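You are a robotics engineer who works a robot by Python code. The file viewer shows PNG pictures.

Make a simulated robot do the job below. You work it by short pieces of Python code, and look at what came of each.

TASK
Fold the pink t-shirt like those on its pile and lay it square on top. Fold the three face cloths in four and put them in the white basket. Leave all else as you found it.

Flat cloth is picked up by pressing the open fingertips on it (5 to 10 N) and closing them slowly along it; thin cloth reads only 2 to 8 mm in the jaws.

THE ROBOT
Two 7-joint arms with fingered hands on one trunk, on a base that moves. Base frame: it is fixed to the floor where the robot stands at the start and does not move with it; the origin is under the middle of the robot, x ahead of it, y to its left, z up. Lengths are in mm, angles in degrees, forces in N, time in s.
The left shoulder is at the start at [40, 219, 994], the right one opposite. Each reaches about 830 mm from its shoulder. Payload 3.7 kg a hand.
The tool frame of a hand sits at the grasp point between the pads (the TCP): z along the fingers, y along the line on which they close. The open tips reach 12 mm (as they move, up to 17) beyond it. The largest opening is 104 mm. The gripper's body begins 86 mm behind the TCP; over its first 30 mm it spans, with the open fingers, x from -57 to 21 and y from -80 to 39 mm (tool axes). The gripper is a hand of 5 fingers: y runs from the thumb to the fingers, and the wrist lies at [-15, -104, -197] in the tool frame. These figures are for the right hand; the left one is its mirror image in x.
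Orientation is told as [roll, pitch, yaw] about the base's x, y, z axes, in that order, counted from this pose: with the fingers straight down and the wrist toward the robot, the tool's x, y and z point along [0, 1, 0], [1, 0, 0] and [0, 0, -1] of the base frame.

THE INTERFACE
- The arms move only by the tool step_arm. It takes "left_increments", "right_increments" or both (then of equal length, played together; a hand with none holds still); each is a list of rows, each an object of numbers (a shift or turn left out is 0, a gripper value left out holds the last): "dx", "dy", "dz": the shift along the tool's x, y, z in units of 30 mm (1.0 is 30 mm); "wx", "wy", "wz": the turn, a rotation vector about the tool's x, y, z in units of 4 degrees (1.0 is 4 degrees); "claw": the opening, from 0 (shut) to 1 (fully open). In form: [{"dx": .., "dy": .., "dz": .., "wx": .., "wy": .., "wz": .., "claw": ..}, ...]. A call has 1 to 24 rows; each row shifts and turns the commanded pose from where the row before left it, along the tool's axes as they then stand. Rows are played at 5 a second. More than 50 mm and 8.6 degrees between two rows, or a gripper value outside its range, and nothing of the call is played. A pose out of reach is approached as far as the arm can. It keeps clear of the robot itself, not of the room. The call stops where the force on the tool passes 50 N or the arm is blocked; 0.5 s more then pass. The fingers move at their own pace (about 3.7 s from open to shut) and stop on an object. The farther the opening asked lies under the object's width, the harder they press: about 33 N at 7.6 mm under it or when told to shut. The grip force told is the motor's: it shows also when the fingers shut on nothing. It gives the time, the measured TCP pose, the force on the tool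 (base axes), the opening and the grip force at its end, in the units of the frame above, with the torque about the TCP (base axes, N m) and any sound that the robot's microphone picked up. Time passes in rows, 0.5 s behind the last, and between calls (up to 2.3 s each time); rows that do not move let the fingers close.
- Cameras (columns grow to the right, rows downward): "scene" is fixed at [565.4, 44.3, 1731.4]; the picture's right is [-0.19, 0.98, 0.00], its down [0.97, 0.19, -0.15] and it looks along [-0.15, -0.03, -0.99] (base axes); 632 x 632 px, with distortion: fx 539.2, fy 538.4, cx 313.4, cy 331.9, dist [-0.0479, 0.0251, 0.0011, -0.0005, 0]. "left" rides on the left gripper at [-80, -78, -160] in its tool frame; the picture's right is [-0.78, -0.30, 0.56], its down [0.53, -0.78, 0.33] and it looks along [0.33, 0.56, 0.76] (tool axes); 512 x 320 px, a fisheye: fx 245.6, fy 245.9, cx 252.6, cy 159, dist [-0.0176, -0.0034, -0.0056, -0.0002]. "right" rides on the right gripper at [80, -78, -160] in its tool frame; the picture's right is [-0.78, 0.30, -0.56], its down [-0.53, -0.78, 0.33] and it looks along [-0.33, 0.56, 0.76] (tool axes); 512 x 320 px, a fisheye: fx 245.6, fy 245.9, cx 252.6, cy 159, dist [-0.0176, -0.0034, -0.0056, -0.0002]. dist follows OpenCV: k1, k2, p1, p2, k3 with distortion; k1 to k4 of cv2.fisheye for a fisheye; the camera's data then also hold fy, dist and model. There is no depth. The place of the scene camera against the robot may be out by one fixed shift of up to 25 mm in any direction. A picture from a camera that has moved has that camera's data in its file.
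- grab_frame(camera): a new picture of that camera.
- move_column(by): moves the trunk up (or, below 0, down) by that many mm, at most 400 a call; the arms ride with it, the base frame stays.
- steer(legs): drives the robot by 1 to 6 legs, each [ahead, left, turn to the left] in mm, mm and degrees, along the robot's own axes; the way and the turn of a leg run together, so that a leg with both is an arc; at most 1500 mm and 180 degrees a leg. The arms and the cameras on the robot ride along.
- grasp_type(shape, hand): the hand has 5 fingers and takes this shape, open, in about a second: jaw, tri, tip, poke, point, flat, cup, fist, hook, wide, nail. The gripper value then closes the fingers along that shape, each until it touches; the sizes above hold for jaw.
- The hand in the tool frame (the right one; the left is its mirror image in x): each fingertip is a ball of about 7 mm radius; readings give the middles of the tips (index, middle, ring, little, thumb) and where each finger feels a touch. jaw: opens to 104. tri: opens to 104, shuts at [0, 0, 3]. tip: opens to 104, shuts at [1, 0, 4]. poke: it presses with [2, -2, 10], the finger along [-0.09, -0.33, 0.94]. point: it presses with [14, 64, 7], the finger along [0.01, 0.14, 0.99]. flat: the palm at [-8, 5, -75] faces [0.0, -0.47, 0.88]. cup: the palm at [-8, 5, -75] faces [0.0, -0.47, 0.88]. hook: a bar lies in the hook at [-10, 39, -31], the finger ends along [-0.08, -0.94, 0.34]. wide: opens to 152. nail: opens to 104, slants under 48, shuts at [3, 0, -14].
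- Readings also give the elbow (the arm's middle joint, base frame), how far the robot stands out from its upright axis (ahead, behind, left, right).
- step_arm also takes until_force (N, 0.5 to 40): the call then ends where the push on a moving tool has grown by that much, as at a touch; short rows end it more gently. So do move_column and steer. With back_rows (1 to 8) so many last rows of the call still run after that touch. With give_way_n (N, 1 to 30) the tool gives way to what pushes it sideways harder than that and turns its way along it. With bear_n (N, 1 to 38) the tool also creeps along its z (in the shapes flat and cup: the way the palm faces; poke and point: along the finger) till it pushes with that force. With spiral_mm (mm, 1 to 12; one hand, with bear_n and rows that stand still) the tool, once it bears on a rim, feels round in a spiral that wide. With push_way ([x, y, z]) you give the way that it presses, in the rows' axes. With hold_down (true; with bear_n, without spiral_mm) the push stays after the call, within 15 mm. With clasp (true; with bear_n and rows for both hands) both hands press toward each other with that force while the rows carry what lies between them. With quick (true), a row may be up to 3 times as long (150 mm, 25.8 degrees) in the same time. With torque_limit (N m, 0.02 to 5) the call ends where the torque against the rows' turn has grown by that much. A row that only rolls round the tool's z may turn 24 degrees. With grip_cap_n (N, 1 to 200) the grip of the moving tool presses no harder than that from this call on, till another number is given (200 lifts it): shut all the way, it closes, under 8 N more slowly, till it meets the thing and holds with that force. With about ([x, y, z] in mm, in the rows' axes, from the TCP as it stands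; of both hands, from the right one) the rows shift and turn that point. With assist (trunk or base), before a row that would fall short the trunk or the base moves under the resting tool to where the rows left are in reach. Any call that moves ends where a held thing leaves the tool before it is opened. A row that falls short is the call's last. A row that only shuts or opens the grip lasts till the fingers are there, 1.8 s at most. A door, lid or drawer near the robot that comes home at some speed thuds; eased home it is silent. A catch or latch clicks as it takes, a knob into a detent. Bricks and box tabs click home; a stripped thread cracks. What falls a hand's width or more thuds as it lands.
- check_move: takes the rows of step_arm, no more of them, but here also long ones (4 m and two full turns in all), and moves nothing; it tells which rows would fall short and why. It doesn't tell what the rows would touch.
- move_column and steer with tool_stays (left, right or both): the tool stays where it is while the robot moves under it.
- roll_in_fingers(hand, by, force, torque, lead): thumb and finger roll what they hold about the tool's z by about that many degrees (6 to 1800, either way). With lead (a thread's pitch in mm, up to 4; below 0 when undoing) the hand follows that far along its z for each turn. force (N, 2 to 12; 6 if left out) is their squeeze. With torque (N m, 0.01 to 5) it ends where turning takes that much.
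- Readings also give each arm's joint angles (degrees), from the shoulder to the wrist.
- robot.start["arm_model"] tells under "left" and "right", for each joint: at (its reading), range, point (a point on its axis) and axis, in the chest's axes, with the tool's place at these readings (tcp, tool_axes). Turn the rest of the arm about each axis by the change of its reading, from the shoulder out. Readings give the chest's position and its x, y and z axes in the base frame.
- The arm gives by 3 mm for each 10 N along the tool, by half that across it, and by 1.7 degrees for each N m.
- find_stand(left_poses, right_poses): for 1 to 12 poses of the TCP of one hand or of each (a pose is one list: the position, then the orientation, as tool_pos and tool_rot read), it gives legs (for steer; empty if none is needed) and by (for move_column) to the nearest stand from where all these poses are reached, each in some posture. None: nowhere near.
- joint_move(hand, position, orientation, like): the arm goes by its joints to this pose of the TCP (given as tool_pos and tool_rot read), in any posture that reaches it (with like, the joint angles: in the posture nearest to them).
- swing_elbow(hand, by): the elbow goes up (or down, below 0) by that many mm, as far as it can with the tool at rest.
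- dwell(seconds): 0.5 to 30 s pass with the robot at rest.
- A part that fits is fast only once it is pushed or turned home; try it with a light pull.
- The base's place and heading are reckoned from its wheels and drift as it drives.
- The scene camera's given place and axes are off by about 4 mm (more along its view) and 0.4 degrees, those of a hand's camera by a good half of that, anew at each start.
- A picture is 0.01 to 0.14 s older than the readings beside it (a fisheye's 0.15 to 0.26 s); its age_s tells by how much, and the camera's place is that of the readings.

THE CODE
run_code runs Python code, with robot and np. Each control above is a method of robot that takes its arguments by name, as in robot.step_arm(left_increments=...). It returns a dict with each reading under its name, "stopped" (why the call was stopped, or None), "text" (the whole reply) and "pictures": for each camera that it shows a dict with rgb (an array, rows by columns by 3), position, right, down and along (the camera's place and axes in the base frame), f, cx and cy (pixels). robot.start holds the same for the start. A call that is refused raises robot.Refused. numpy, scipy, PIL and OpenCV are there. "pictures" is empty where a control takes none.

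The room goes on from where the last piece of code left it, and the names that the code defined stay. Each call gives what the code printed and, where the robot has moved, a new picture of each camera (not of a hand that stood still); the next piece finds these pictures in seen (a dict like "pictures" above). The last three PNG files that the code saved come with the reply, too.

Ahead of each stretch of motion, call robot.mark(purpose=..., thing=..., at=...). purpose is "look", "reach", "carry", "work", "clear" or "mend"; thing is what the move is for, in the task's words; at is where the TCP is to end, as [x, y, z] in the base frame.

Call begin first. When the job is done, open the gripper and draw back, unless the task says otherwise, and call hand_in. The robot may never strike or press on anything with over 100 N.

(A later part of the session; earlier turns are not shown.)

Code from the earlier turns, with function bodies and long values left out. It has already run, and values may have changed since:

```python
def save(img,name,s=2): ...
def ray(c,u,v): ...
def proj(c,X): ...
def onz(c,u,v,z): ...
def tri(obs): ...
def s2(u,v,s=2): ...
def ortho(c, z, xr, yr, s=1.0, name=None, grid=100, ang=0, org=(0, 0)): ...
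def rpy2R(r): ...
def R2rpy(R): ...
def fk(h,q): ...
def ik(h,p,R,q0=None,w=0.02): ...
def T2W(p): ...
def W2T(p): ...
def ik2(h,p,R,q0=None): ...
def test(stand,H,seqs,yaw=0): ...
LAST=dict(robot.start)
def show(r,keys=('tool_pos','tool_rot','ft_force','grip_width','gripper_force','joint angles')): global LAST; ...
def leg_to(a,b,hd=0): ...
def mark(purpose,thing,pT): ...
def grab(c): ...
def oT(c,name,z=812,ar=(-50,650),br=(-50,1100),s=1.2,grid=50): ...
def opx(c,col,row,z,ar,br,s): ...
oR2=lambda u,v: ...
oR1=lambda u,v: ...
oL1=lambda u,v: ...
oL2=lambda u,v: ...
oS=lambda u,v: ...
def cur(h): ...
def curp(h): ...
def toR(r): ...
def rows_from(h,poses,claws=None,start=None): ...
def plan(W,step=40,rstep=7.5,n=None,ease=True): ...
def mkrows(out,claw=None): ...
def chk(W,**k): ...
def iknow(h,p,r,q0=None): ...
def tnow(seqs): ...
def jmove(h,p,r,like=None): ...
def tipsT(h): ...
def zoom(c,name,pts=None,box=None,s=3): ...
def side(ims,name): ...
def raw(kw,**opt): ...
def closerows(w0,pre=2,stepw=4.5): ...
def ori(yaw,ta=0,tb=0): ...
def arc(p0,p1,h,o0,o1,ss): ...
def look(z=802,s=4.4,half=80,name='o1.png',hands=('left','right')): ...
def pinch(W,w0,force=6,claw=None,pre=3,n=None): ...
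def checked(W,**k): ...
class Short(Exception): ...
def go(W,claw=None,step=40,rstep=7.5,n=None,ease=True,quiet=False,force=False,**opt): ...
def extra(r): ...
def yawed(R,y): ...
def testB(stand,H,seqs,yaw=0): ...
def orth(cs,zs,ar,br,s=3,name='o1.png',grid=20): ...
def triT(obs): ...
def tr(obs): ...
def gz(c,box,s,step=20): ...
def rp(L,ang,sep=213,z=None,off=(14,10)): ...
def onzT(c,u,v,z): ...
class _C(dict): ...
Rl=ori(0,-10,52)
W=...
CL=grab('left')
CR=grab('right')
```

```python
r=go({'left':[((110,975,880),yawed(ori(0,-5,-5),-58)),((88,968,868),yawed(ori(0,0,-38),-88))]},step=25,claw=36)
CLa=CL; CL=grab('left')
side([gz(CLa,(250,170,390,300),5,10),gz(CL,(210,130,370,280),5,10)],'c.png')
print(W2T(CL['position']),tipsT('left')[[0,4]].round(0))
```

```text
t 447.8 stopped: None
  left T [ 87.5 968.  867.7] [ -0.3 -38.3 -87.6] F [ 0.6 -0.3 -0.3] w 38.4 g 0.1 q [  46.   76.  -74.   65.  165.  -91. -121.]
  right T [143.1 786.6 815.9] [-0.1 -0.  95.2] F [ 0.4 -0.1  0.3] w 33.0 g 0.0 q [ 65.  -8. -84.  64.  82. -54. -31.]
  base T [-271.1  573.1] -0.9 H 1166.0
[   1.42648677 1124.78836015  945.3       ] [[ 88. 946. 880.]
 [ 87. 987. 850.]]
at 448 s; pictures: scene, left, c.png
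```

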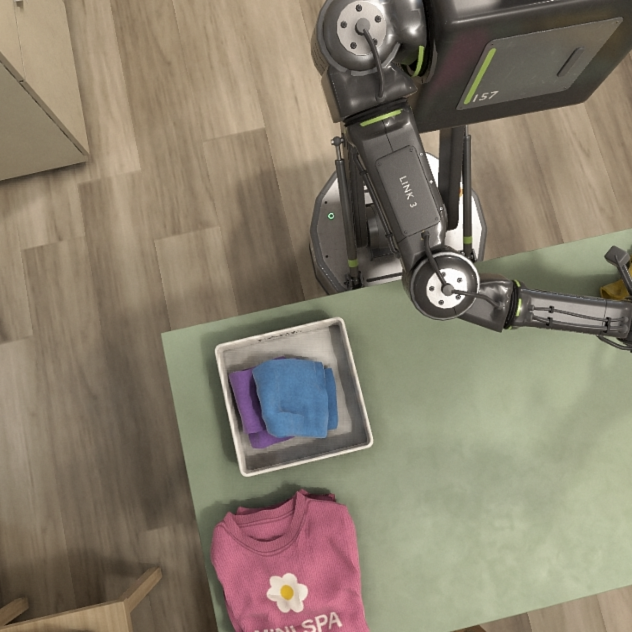

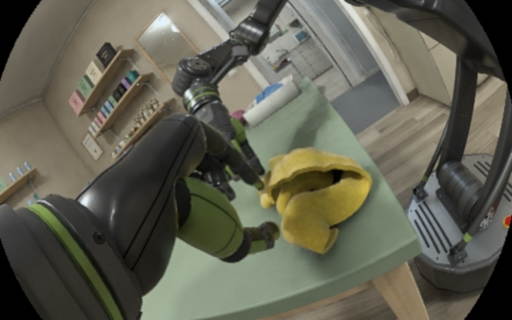

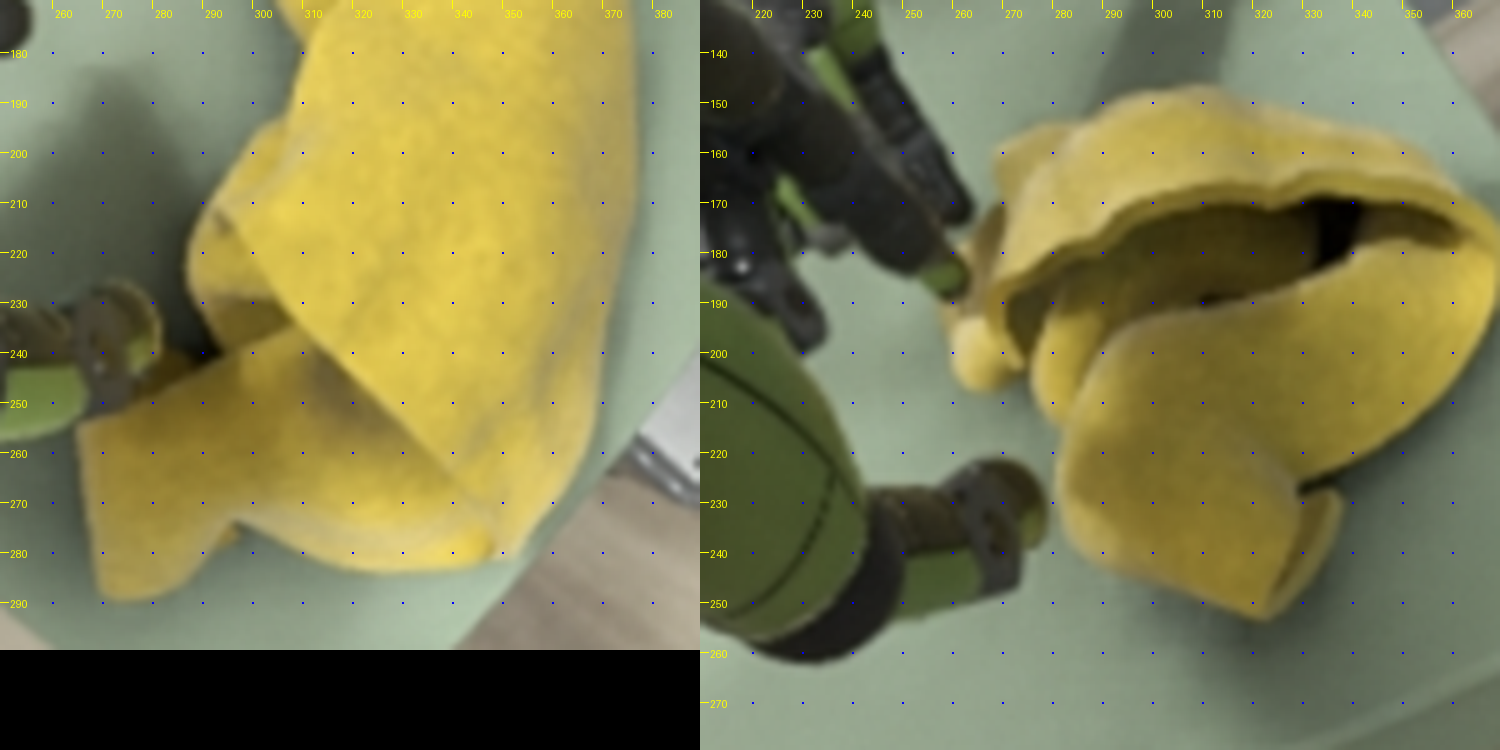

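```python
E=[(293,210),(299,220),(305,230),(320,245),(335,259),(347,270)]
for z in (835,850):
    print(z,[tuple(onzT(CLa,u,v,z)[:2]) for u,v in E])
def onb(c,u,v,b):
    o=W2T(c['position']); p=W2T(onz(c,u,v,800)); d=p-o; return (o+d*(b-o[1])/d[1]).round(0)
for (u,v),b in (((273,203),908),((269,188),910),((280,181),913),((295,173),917),((312,168),921),((335,166),927)): print((u,v),onb(CL,u,v,b))
print('R flap far edge',[onb(CL,u,v,b) for (u,v),b in (((295,194),935),((310,191),930),((285,205),955))],'bulge',onb(CL,283,187,915),onb(CL,279,205,928))
print([tuple(onzT(CLa,u,v,830)[:2]) for u,v in ((265,254),(285,245),(309,235),(287,222),(296,229))])
```

```text
835 [(np.float64(104.0), np.float64(917.0)), (np.float64(94.0), np.float64(921.0)), (np.float64(84.0), np.float64(924.0)), (np.float64(63.0), np.float64(925.0)), (np.float64(43.0), np.float64(926.0)), (np.float64(26.0), np.float64(927.0))]
850 [(np.float64(104.0), np.float64(918.0)), (np.float64(95.0), np.float64(921.0)), (np.float64(85.0), np.float64(924.0)), (np.float64(66.0), np.float64(926.0)), (np.float64(47.0), np.float64(927.0)), (np.float64(32.0), np.float64(927.0))]
(273, 203) [105. 908. 830.]
(269, 188) [ 96. 910. 848.]
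(280, 181) [ 81. 913. 850.]
(295, 173) [ 62. 917. 851.]
(312, 168) [ 45. 921. 848.]
(335, 166) [ 25. 927. 840.]
R flap far edge [array([ 69., 935., 841.]), array([ 58., 930., 833.]), array([ 75., 955., 847.])] bulge [ 82. 915. 844.] [ 92. 928. 835.]
[(np.float64(96.0), np.float64(965.0)), (np.float64(88.0), np.float64(947.0)), (np.float64(77.0), np.float64(925.0)), (np.float64(101.0), np.float64(929.0)), (np.float64(90.0), np.float64(929.0))]
at 448 s; pictures: none, as the robot has not moved
```

```python
Rl=yawed(ori(0,0,-55),-72)
hh=np.array([np.cos(np.radians(-72)),np.sin(np.radians(-72)),0])
def th2tcp(p): return np.array(p,float)+13*hh+np.array([0,0,23.8])
r=go({'left':[(th2tcp((52,968,858)),Rl),(th2tcp((57,932,840)),Rl),(th2tcp((62,910,836)),Rl)]},step=12,until_force=4)
CL=grab('left');CR=grab('right')
side([gz(CL,(200,130,380,310),4.2,10),gz(CR,(150,0,350,240),3.2,10)],'c.png')
print(tipsT('left')[[0,4]].round(0))
```

```text
t 452.2 stopped: None
  left T [ 65.9 897.1 860.1] [  0.1 -55.  -72.3] F [ 0.4  0.  -0.3] w 38.4 g 0.1 q [ -17.   51.    9.   83.  147.  -84. -105.]
  right T [142.9 786.7 815.8] [-0.1 -0.  95.2] F [ 0.3 -0.1  0.1] w 33.0 g 0.0 q [ 65.  -8. -84.  64.  82. -54. -31.]
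  base T [-271.1  573.2] -0.9 H 1166.5
[[ 71. 880. 878.]
 [ 62. 909. 837.]]
at 452 s; pictures: scene, left, c.png
```

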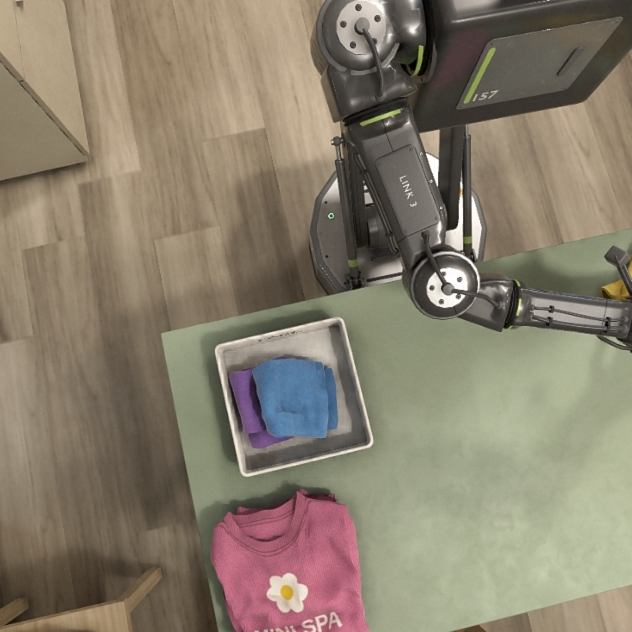

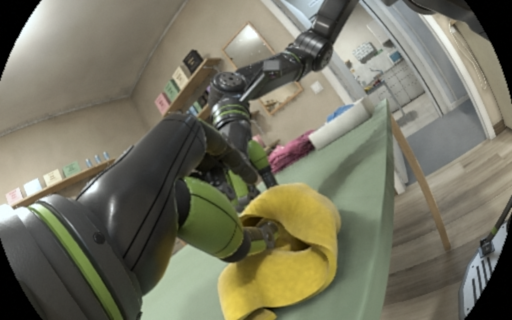

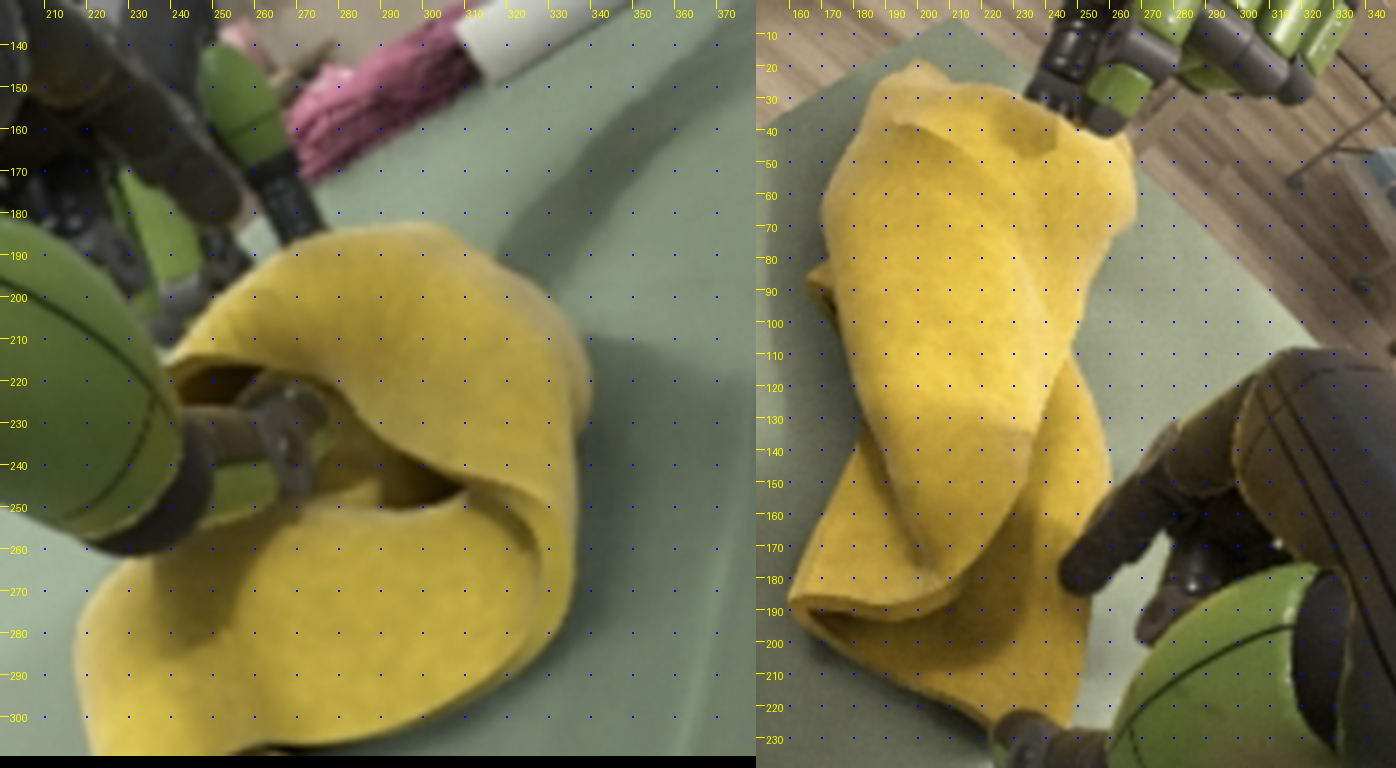

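```python
print(W2T(LAST['left_elbow']).round(0))
r=go({'left':[(th2tcp((66,902,842)),Rl),(th2tcp((76,901,856)),Rl),(th2tcp((98,900,858)),Rl)]},step=8,until_force=4)
CL=grab('left');CR=grab('right')
side([gz(CL,(200,130,380,310),4.2,10),gz(CR,(150,0,350,240),3.2,10)],'c.png')
print(tipsT('left')[[0,4]].round(0))
```

```text
[-262. 1042.  973.]
t 454.6 stopped: None
  left T [102.1 887.8 881.4] [ -0.2 -54.9 -71.5] F [ 0.5 -0.6 -0.3] w 38.4 g 0.0 q [ -9.  49.   8.  83. 143. -82. -97.]
  right T [143.1 786.7 815.8] [-0.1 -0.  95.2] F [ 0.4 -0.2  0.2] w 33.0 g 0.1 q [ 65.  -8. -84.  64.  82. -54. -31.]
  base T [-271.1  573.1] -0.9 H 1166.4
[[108. 871. 900.]
 [ 98. 900. 859.]]
at 455 s; pictures: scene, left, c.png
```

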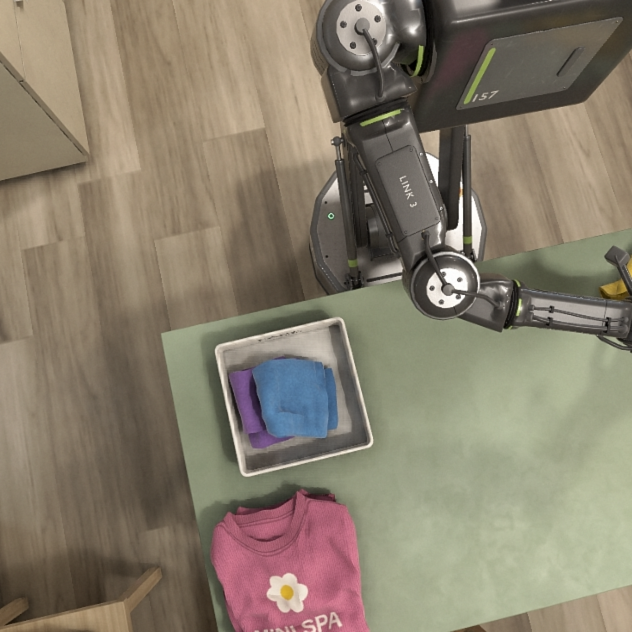

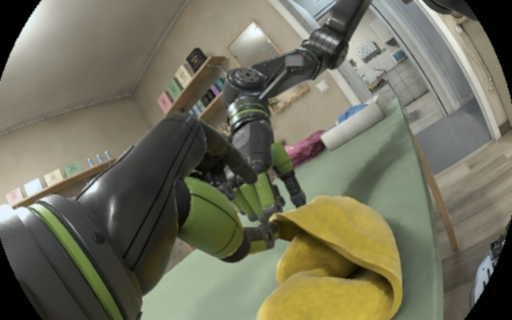

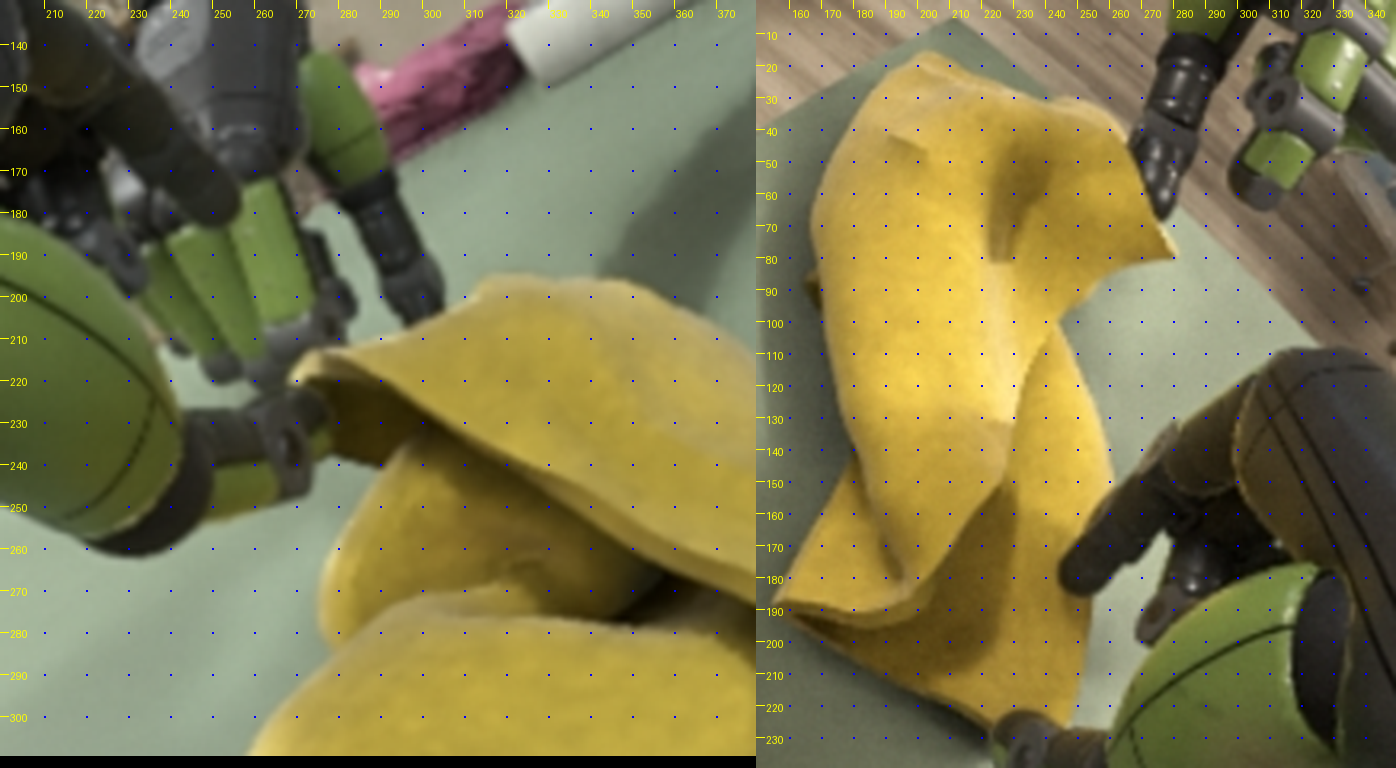

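```python
p=th2tcp((89,889,858))
r=go({'left':[(p,Rl)]},n=3,quiet=True)
CL=grab('left'); im0=gz(CL,(200,130,380,310),4.2,10)
r=go({'left':[(p-8*hh-np.array([0,0,11]),Rl)]},n=6,claw=0,ease=False,quiet=True)
r=raw({'left_increments':[{'claw':0.0},{}]})
CL=grab('left');CR=grab('right')
side([im0,gz(CL,(200,130,380,310),4.2,10)],'c.png')
look(z=803,s=5,half=60,hands=('right',))
```

```text
t 458.1 stopped: None
  left T [ 90.9 884.3 870.9] [  0.1 -54.6 -72.3] F [ 0.4 -0.4 -0.3] w 0.0 g 12.7 q [-11.  48.   9.  84. 142. -83. -99.]
  right T [143.  786.8 815.9] [-0.1 -0.  95.2] F [0.2 0.  0. ] w 33.0 g 0.1 q [ 65.  -8. -84.  64.  82. -54. -31.]
  base T [-271.1  573.1] -0.9 H 1166.4
at 458 s; pictures: scene, left, c.png, o1.png
```

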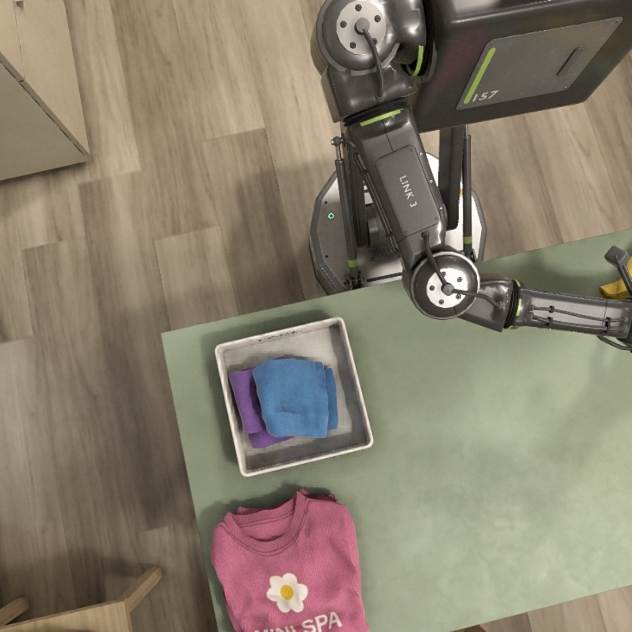

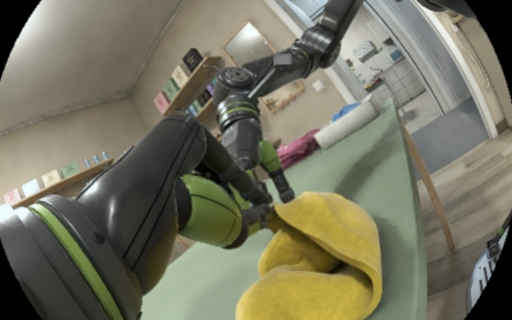

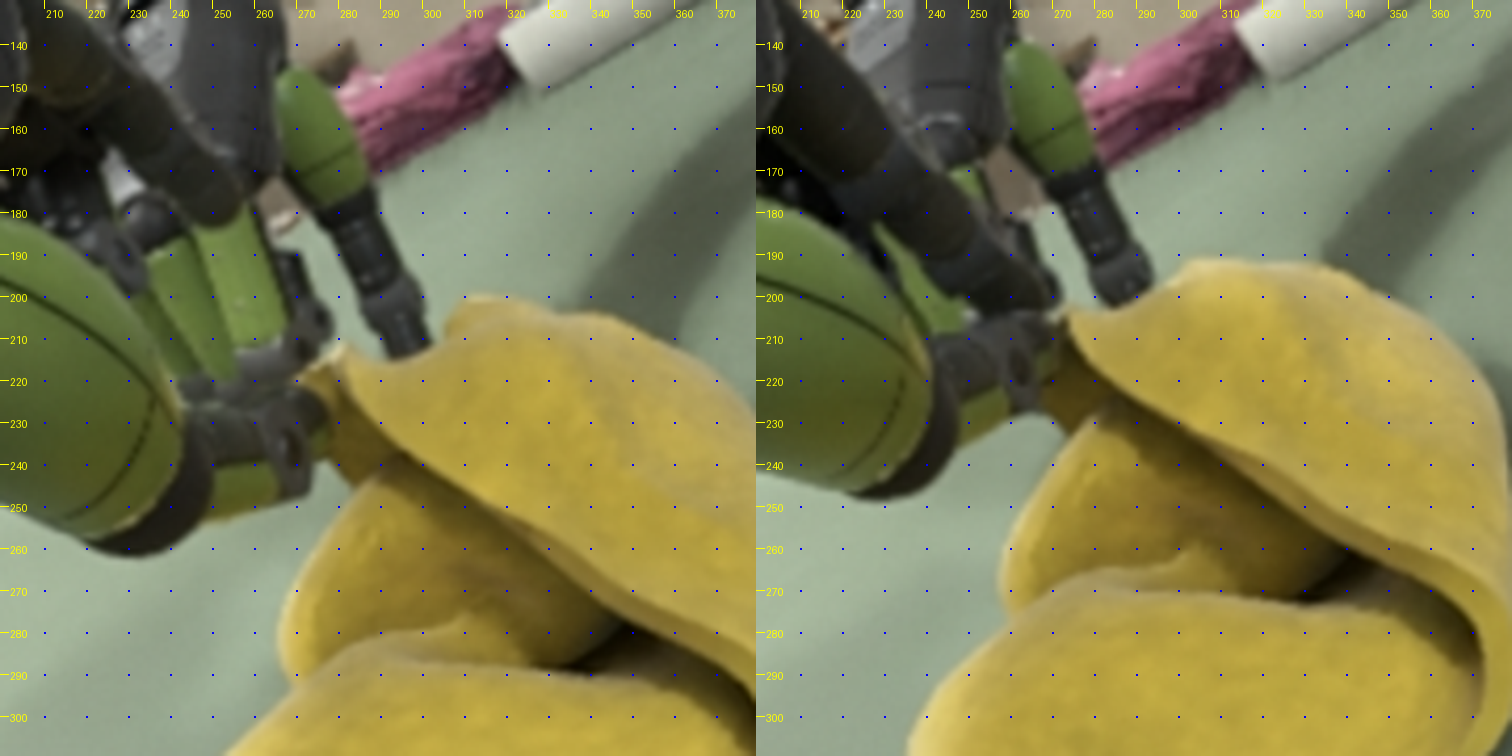

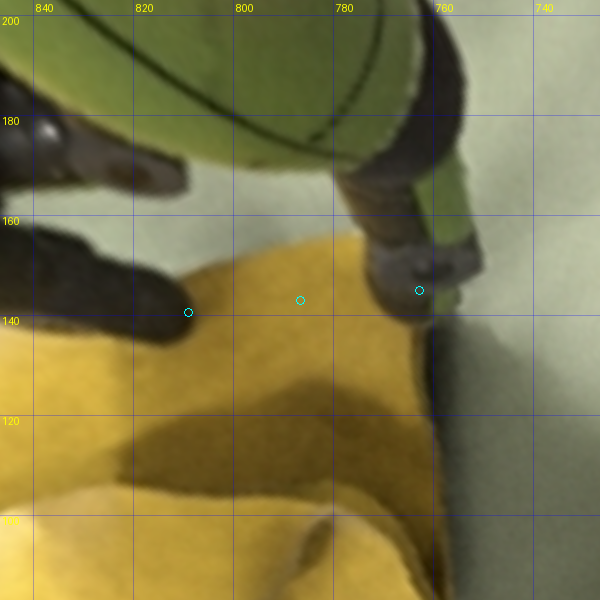

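```python
r=go({'left':[(np.array(cur('left')[0])-6*hh,Rl)]},n=3,claw=40,quiet=True)
CL=grab('left');CR=grab('right')
side([gz(CL,(220,150,360,290),5.4,10),gz(CR,(190,0,330,140),5.4,10)],'c.png')
print(tipsT('left')[[0,4]].round(0),cur('left')[0].round(0))
```

```text
[[ 95. 872. 890.]
 [ 84. 903. 846.]] [ 89. 890. 871.]
at 459 s; pictures: scene, left, c.png
```

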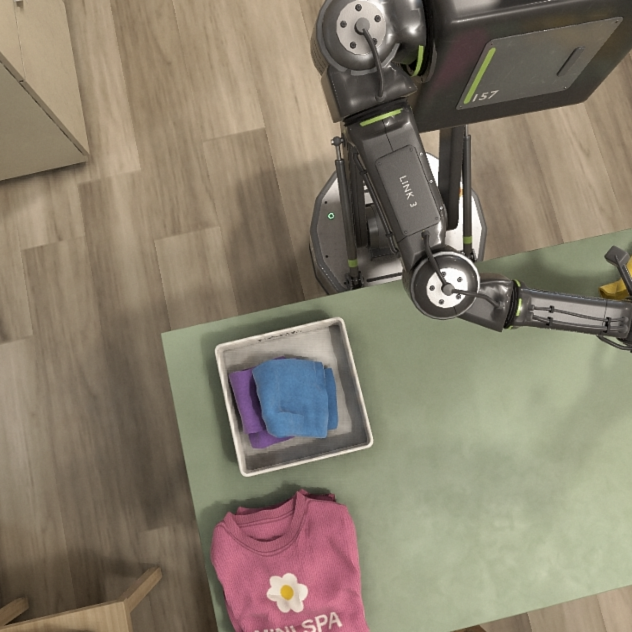

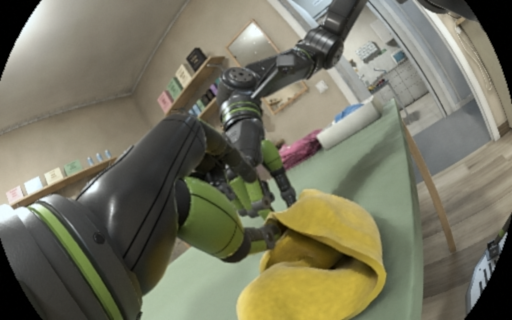

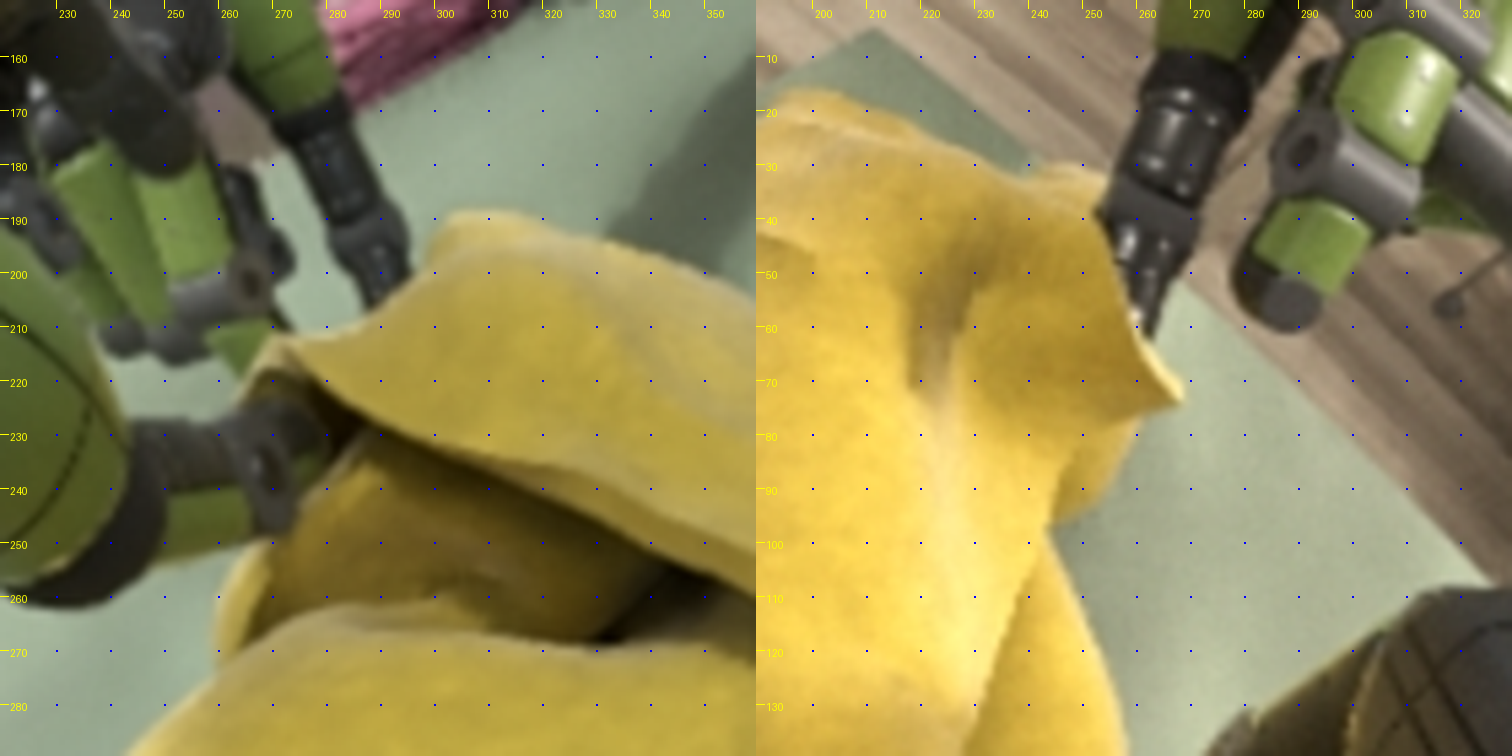

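```python
tp=tipsT('left')
idx_px=(287,56)
# calibrate right cam against the left index tip
o=W2T(CR['position']); p=W2T(onz(CR,*idx_px,tp[0][2])); print('index seen at',p.round(1),'told',tp[0].round(1))
off=tp[0]-p
CRc=dict(CR); CRc['position']=T2W(o+off)
print('corner',tr([(CL,(271,211)),(CRc,(269,74))]))
print('side edge',tr([(CL,(290,228)),(CRc,(252,38))]), tr([(CL,(283,224)),(CRc,(256,50))]))
print('far edge',[W2T(onz(CRc,u,v,z)).round(0) for u,v,z in ((255,78,855),(246,84,848),(243,98,840))])
print('thumb px in right',proj(CRc,T2W(tp[4])))
```

```text
index seen at [ 89.6 858.2 890.2] told [ 94.6 872.3 890.2]
corner (array([ 94.2, 878.2, 860.1]), [3.7, 3.7])
side edge (array([ 61.5, 912.4, 853.5]), [5.6, 5.6]) (array([ 72.6, 901.5, 853.8]), [4.6, 4.6])
far edge [array([ 90., 873., 855.]), array([ 88., 868., 848.]), array([ 94., 862., 840.])]
thumb px in right [256.08828994  62.8661312 ]
at 459 s; pictures: none, as the robot has not moved
```

```python
p0,R0=cur('left'); t0=tipsT('left')[4]
d=np.array([81,883,844])-t0
r=go({'left':[(p0+d*np.array([.3,.3,1.]),Rl),(p0+d,Rl)]},step=7,quiet=True)
CL=grab('left');CR=grab('right')
side([gz(CL,(220,150,360,290),5.4,10),gz(CR,(190,0,330,140),5.4,10)],'c.png')
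print(tipsT('left')[[0,4]].round(0),LAST['left_ft_force'])
```

```text
[[ 91. 853. 888.]
 [ 81. 884. 844.]] [0.6, 0.2, -0.3]
at 460 s; pictures: scene, left, c.png
```

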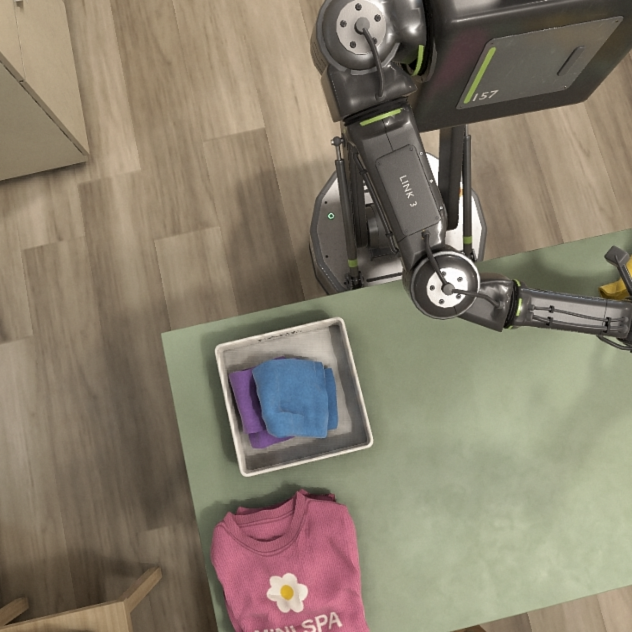

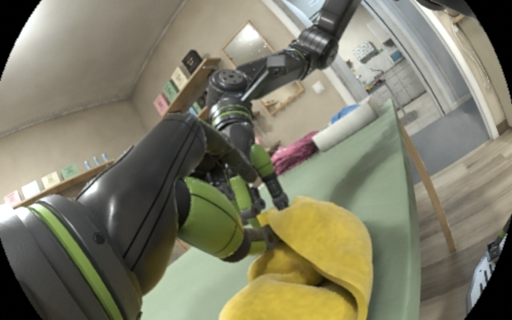

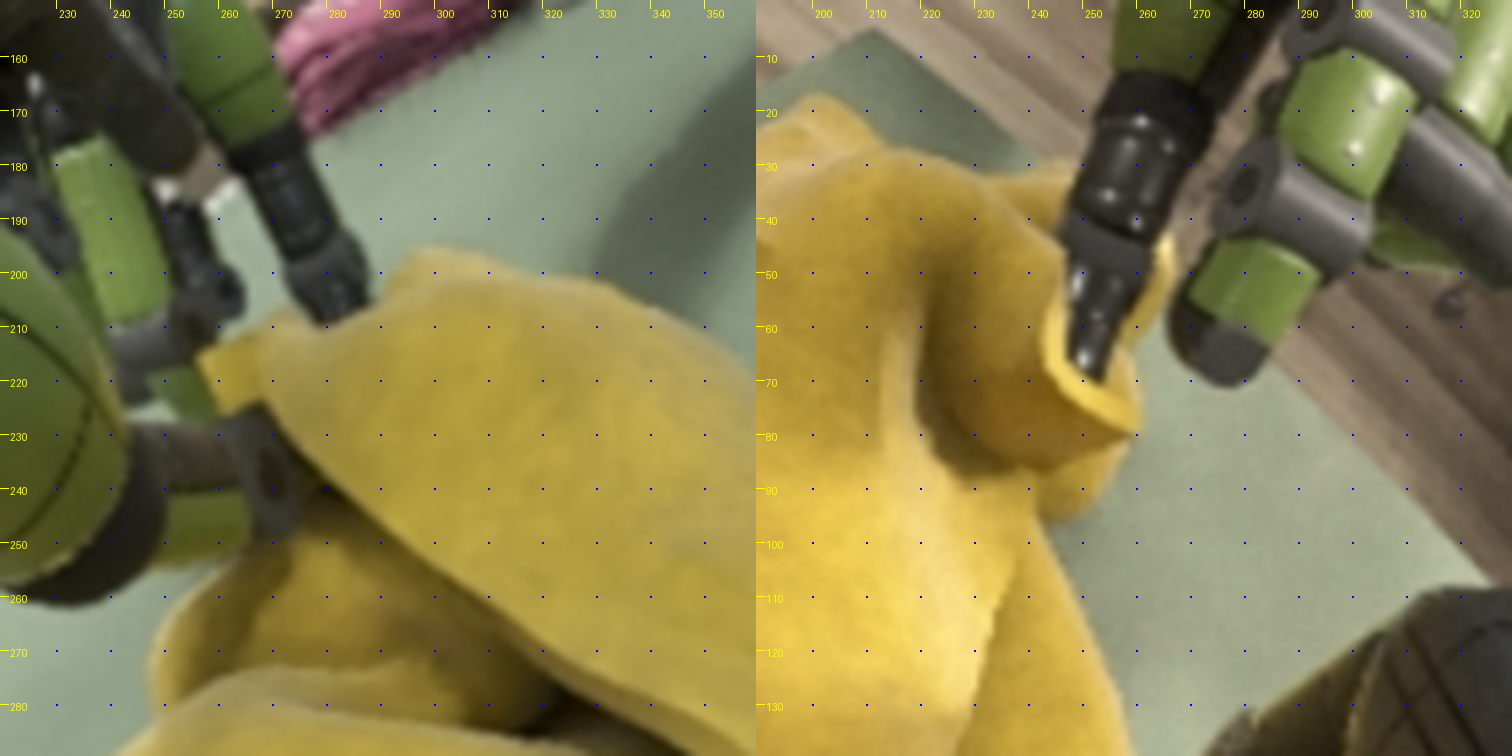

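```python
import inspect
print(cur('left'), cur('right'))
print(tipsT('left'), tipsT('right'))
```

```text
(array([ 85.70874846, 870.46207295, 868.5       ]), array([[ 0.95197406,  0.17247776,  0.25297591],
       [ 0.30615251, -0.54702957, -0.77912085],
       [ 0.00400429,  0.81915204, -0.57356246]])) (array([142.96270214, 786.68328811, 815.8       ]), array([[-9.95882882e-01, -9.06325802e-02,  1.73814529e-03],
       [-9.06324422e-02,  9.95884399e-01,  1.58183613e-04],
       [-1.74532837e-03,  0.00000000e+00, -9.99998477e-01]]))
[[ 91.32466018 852.74818475 887.71665164]
 [ 81.71374433 912.30516445 891.66841892]
 [ 94.76302515 925.25317901 895.00386331]
 [103.69431285 934.35551122 897.73692903]
 [ 81.44076298 883.73085615 843.71162183]] [[140.54078414 808.95544676 811.99930766]
 [152.28620919 783.71608981 863.81580938]
 [168.60667027 781.88773051 870.94389835]
 [179.82037615 782.1049516  878.26343491]
 [144.93485866 762.86399905 812.7996555 ]]
at 460 s; pictures: none, as the robot has not moved
```

```python
CL=grab('left'); CR=grab('right'); S=grab('scene')
zoom(CL,'c1.png',list(tipsT('left')[[0,4]]),(0,0,512,320),2.5)
zoom(CR,'c2.png',list(tipsT('right')[[0,4]]),(0,0,512,320),2.5)
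zoom(S,'c3.png',None,None,1.5)
print(hh)
```

```text
[ 0.30901699 -0.95105652  0.        ]
at 460 s; pictures: c1.png, c2.png, c3.png
```

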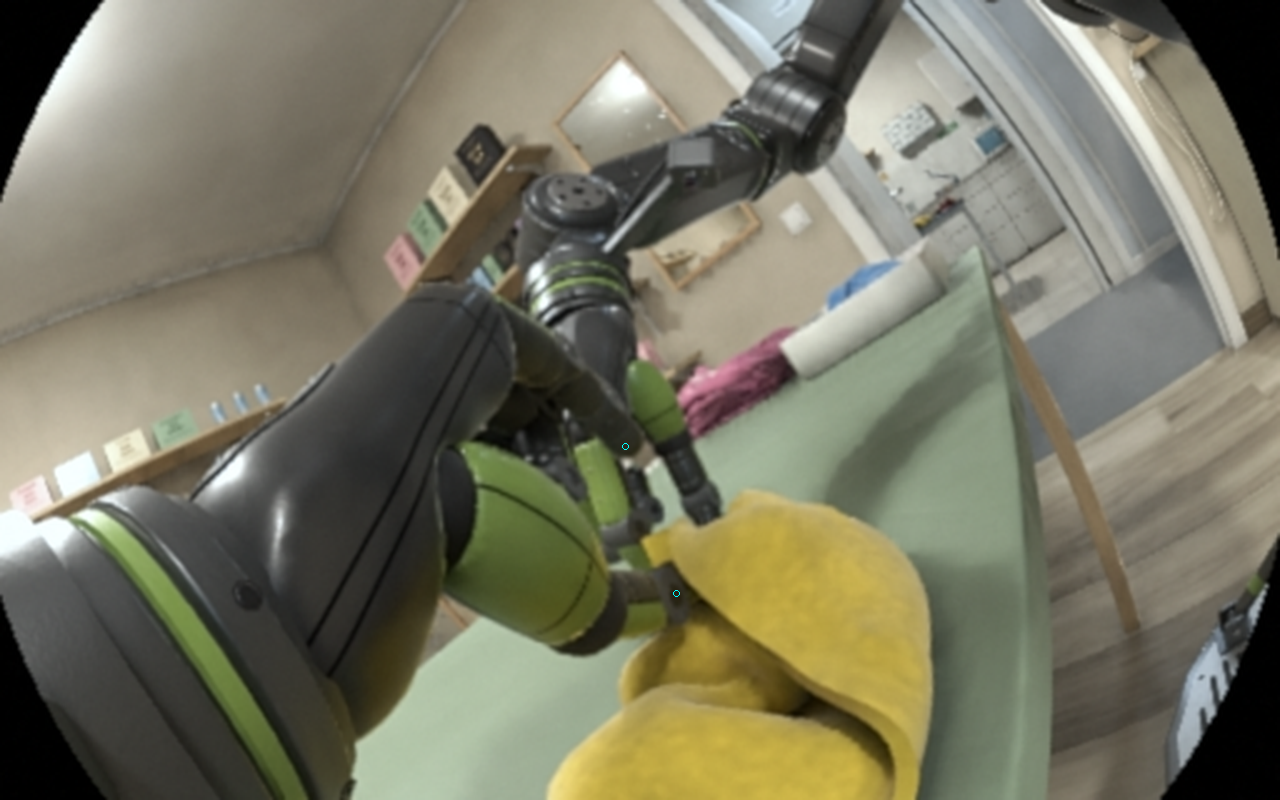

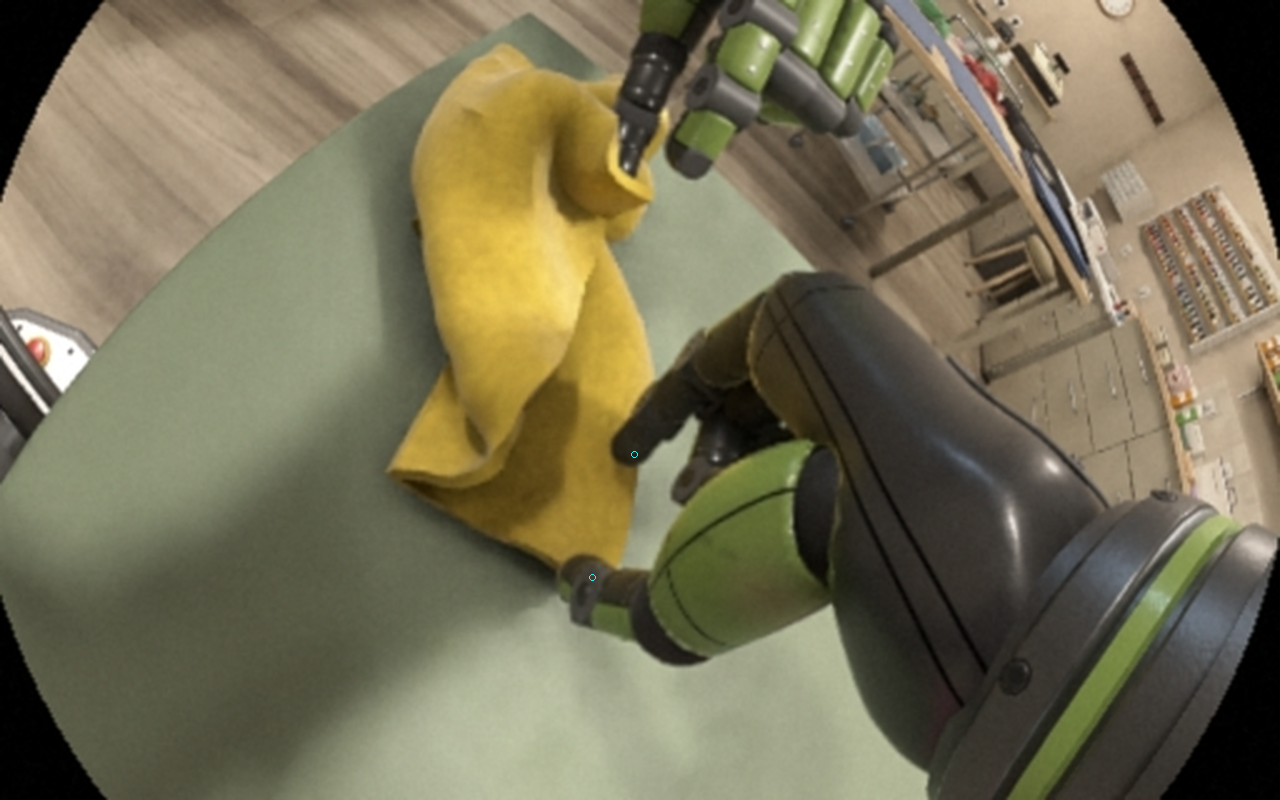

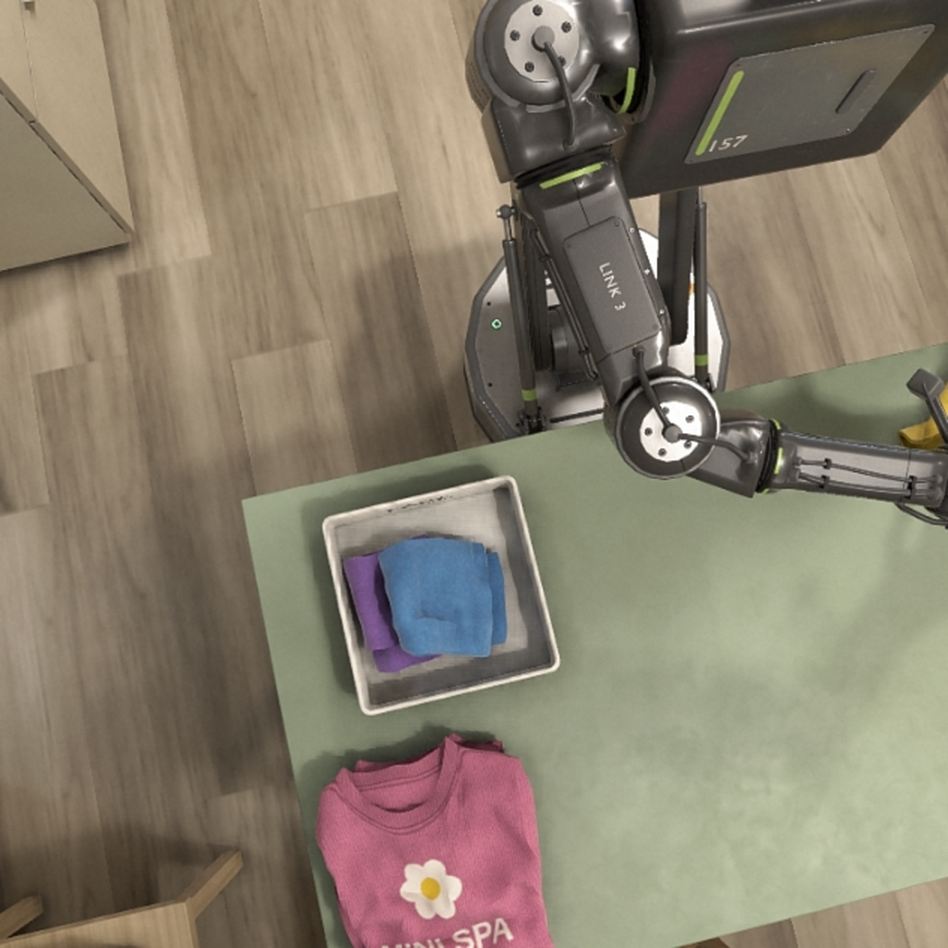

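```python
a=zoom(CR,None,list(tipsT('left')[[0,4]]),(215,10,315,110),7)
b=zoom(CL,None,list(tipsT('left')[[0,4]]),(225,165,325,265),7)
side([a,b],'c1.png')
print(LAST['text'])
```

```text
time_s: 460.2
left_tool_pos: [207.3, 591.0, 868.5]
left_tool_rot: [0.4, -55.0, -48.8]
left_ft_force: [0.6, 0.2, -0.3]
left_wrist_torque: [-0.08, 0.0, -0.08]
left_grip_width: 38.6
left_gripper_force: 0.1
left_shape: tip
left_fingertips: [[0.0, 26.4, 4.2], [9.1, -4.6, -46.9], [25.5, -6.7, -55.6], [36.8, -7.9, -62.0], [-0.1, -28.3, 2.8]]
left_joint angles: [-12.8, 47.4, 8.8, 86.2, 142.1, -80.6, -99.6]
left_elbow: [-164.9, 599.8, 956.0]
right_tool_pos: [293.4, 537.3, 815.8]
right_tool_rot: [-0.1, 0.0, 118.9]
right_ft_force: [0.3, -0.2, 0.1]
right_wrist_torque: [0.0, 0.03, 0.02]
right_grip_width: 33.0
right_gripper_force: 0.1
right_shape: tip
right_fingertips: [[0.4, 22.4, 3.8], [-9.1, -3.8, -48.0], [-25.2, -7.1, -55.1], [-36.4, -7.9, -62.4], [0.2, -23.9, 3.0]]
right_joint angles: [65.1, -7.8, -84.3, 64.0, 82.0, -53.9, -31.3]
right_elbow: [358.9, 157.8, 1038.1]
left joints allow a turn about the tool's z of: [100.0, -90.0]
trunk travel left (down, up): [-404.0, 67.0]
robot x, y, heading: [0.1, 175.3, 22.8]
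stands out: [490.0, 340.0, 560.0, 280.0]
chest position: [0.4, 179.8, 1167.2]
chest axes: [[0.9215, 0.3884, -0.0013], [-0.3884, 0.9215, -0.0026], [0.0002, 0.0029, 1.0]]
at 460 s; pictures: c1.png
```

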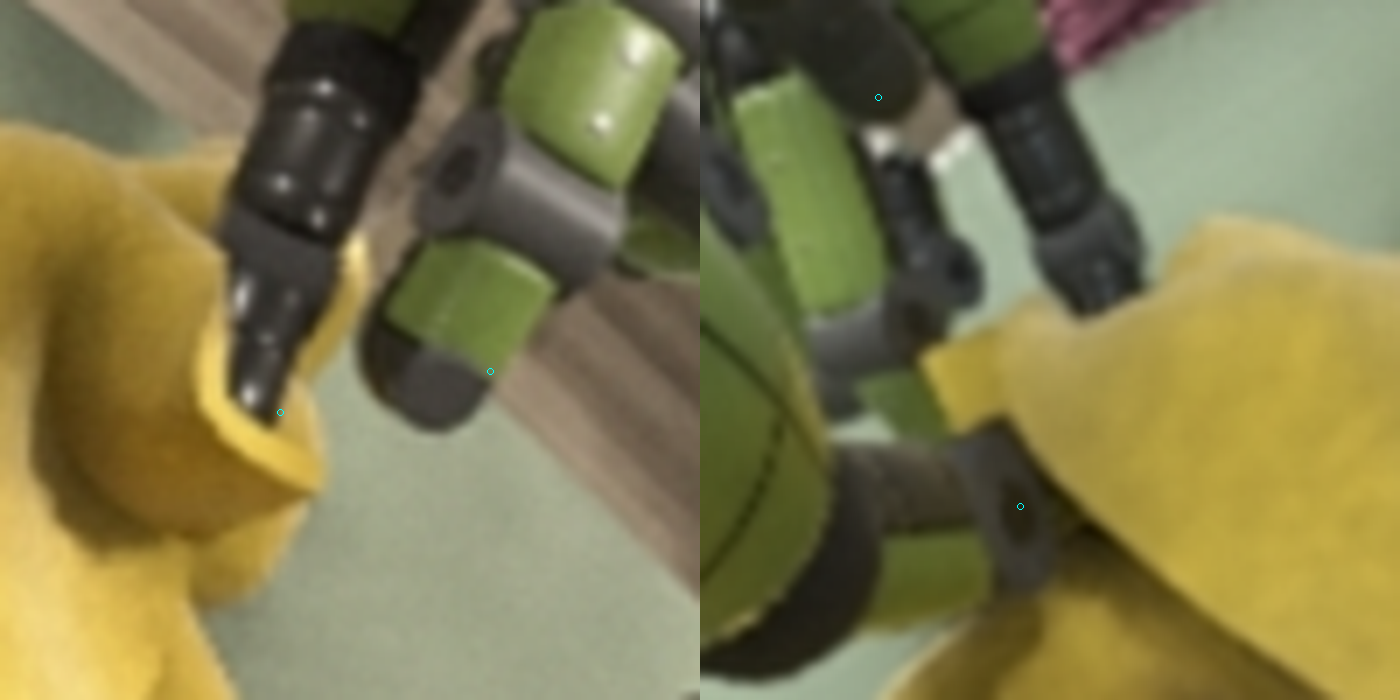

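```python
p,R=cur('left')
mark('reach','yellow face cloth',p-16*R[:,1])
ws=[34,29.5,25,20.5,16,0]
rows=[{'dy':-2.5/30,'dz':0.4/30,'claw':w/104} for w in ws]+[{'dy':-1.0/30,'claw':0.0},{},{}]
r=raw({'left_increments':rows})
CL=grab('left'); CR=grab('right')
a=zoom(CR,None,list(tipsT('left')[[0,4]]),(200,0,320,120),6)
b=zoom(CL,None,list(tipsT('left')[[0,4]]),(215,145,335,265),6)
side([a,b],'c1.png')
```

```text
t 462.5 stopped: None
  left T [ 84.1 877.  854.5] [  0.4 -55.  -72.5] F [ 0.7 -0.3 -0.1] w 0.0 g 11.7 q [ -12.   46.    8.   83.  142.  -83. -102.]
  right T [143.  786.8 815.9] [-0.1 -0.  95.2] F [0.2 0.1 0.1] w 33.0 g 0.0 q [ 65.  -8. -84.  64.  82. -54. -31.]
  base T [-271.1  573.1] -0.9 H 1167.2
at 462 s; pictures: scene, left, c1.png
```

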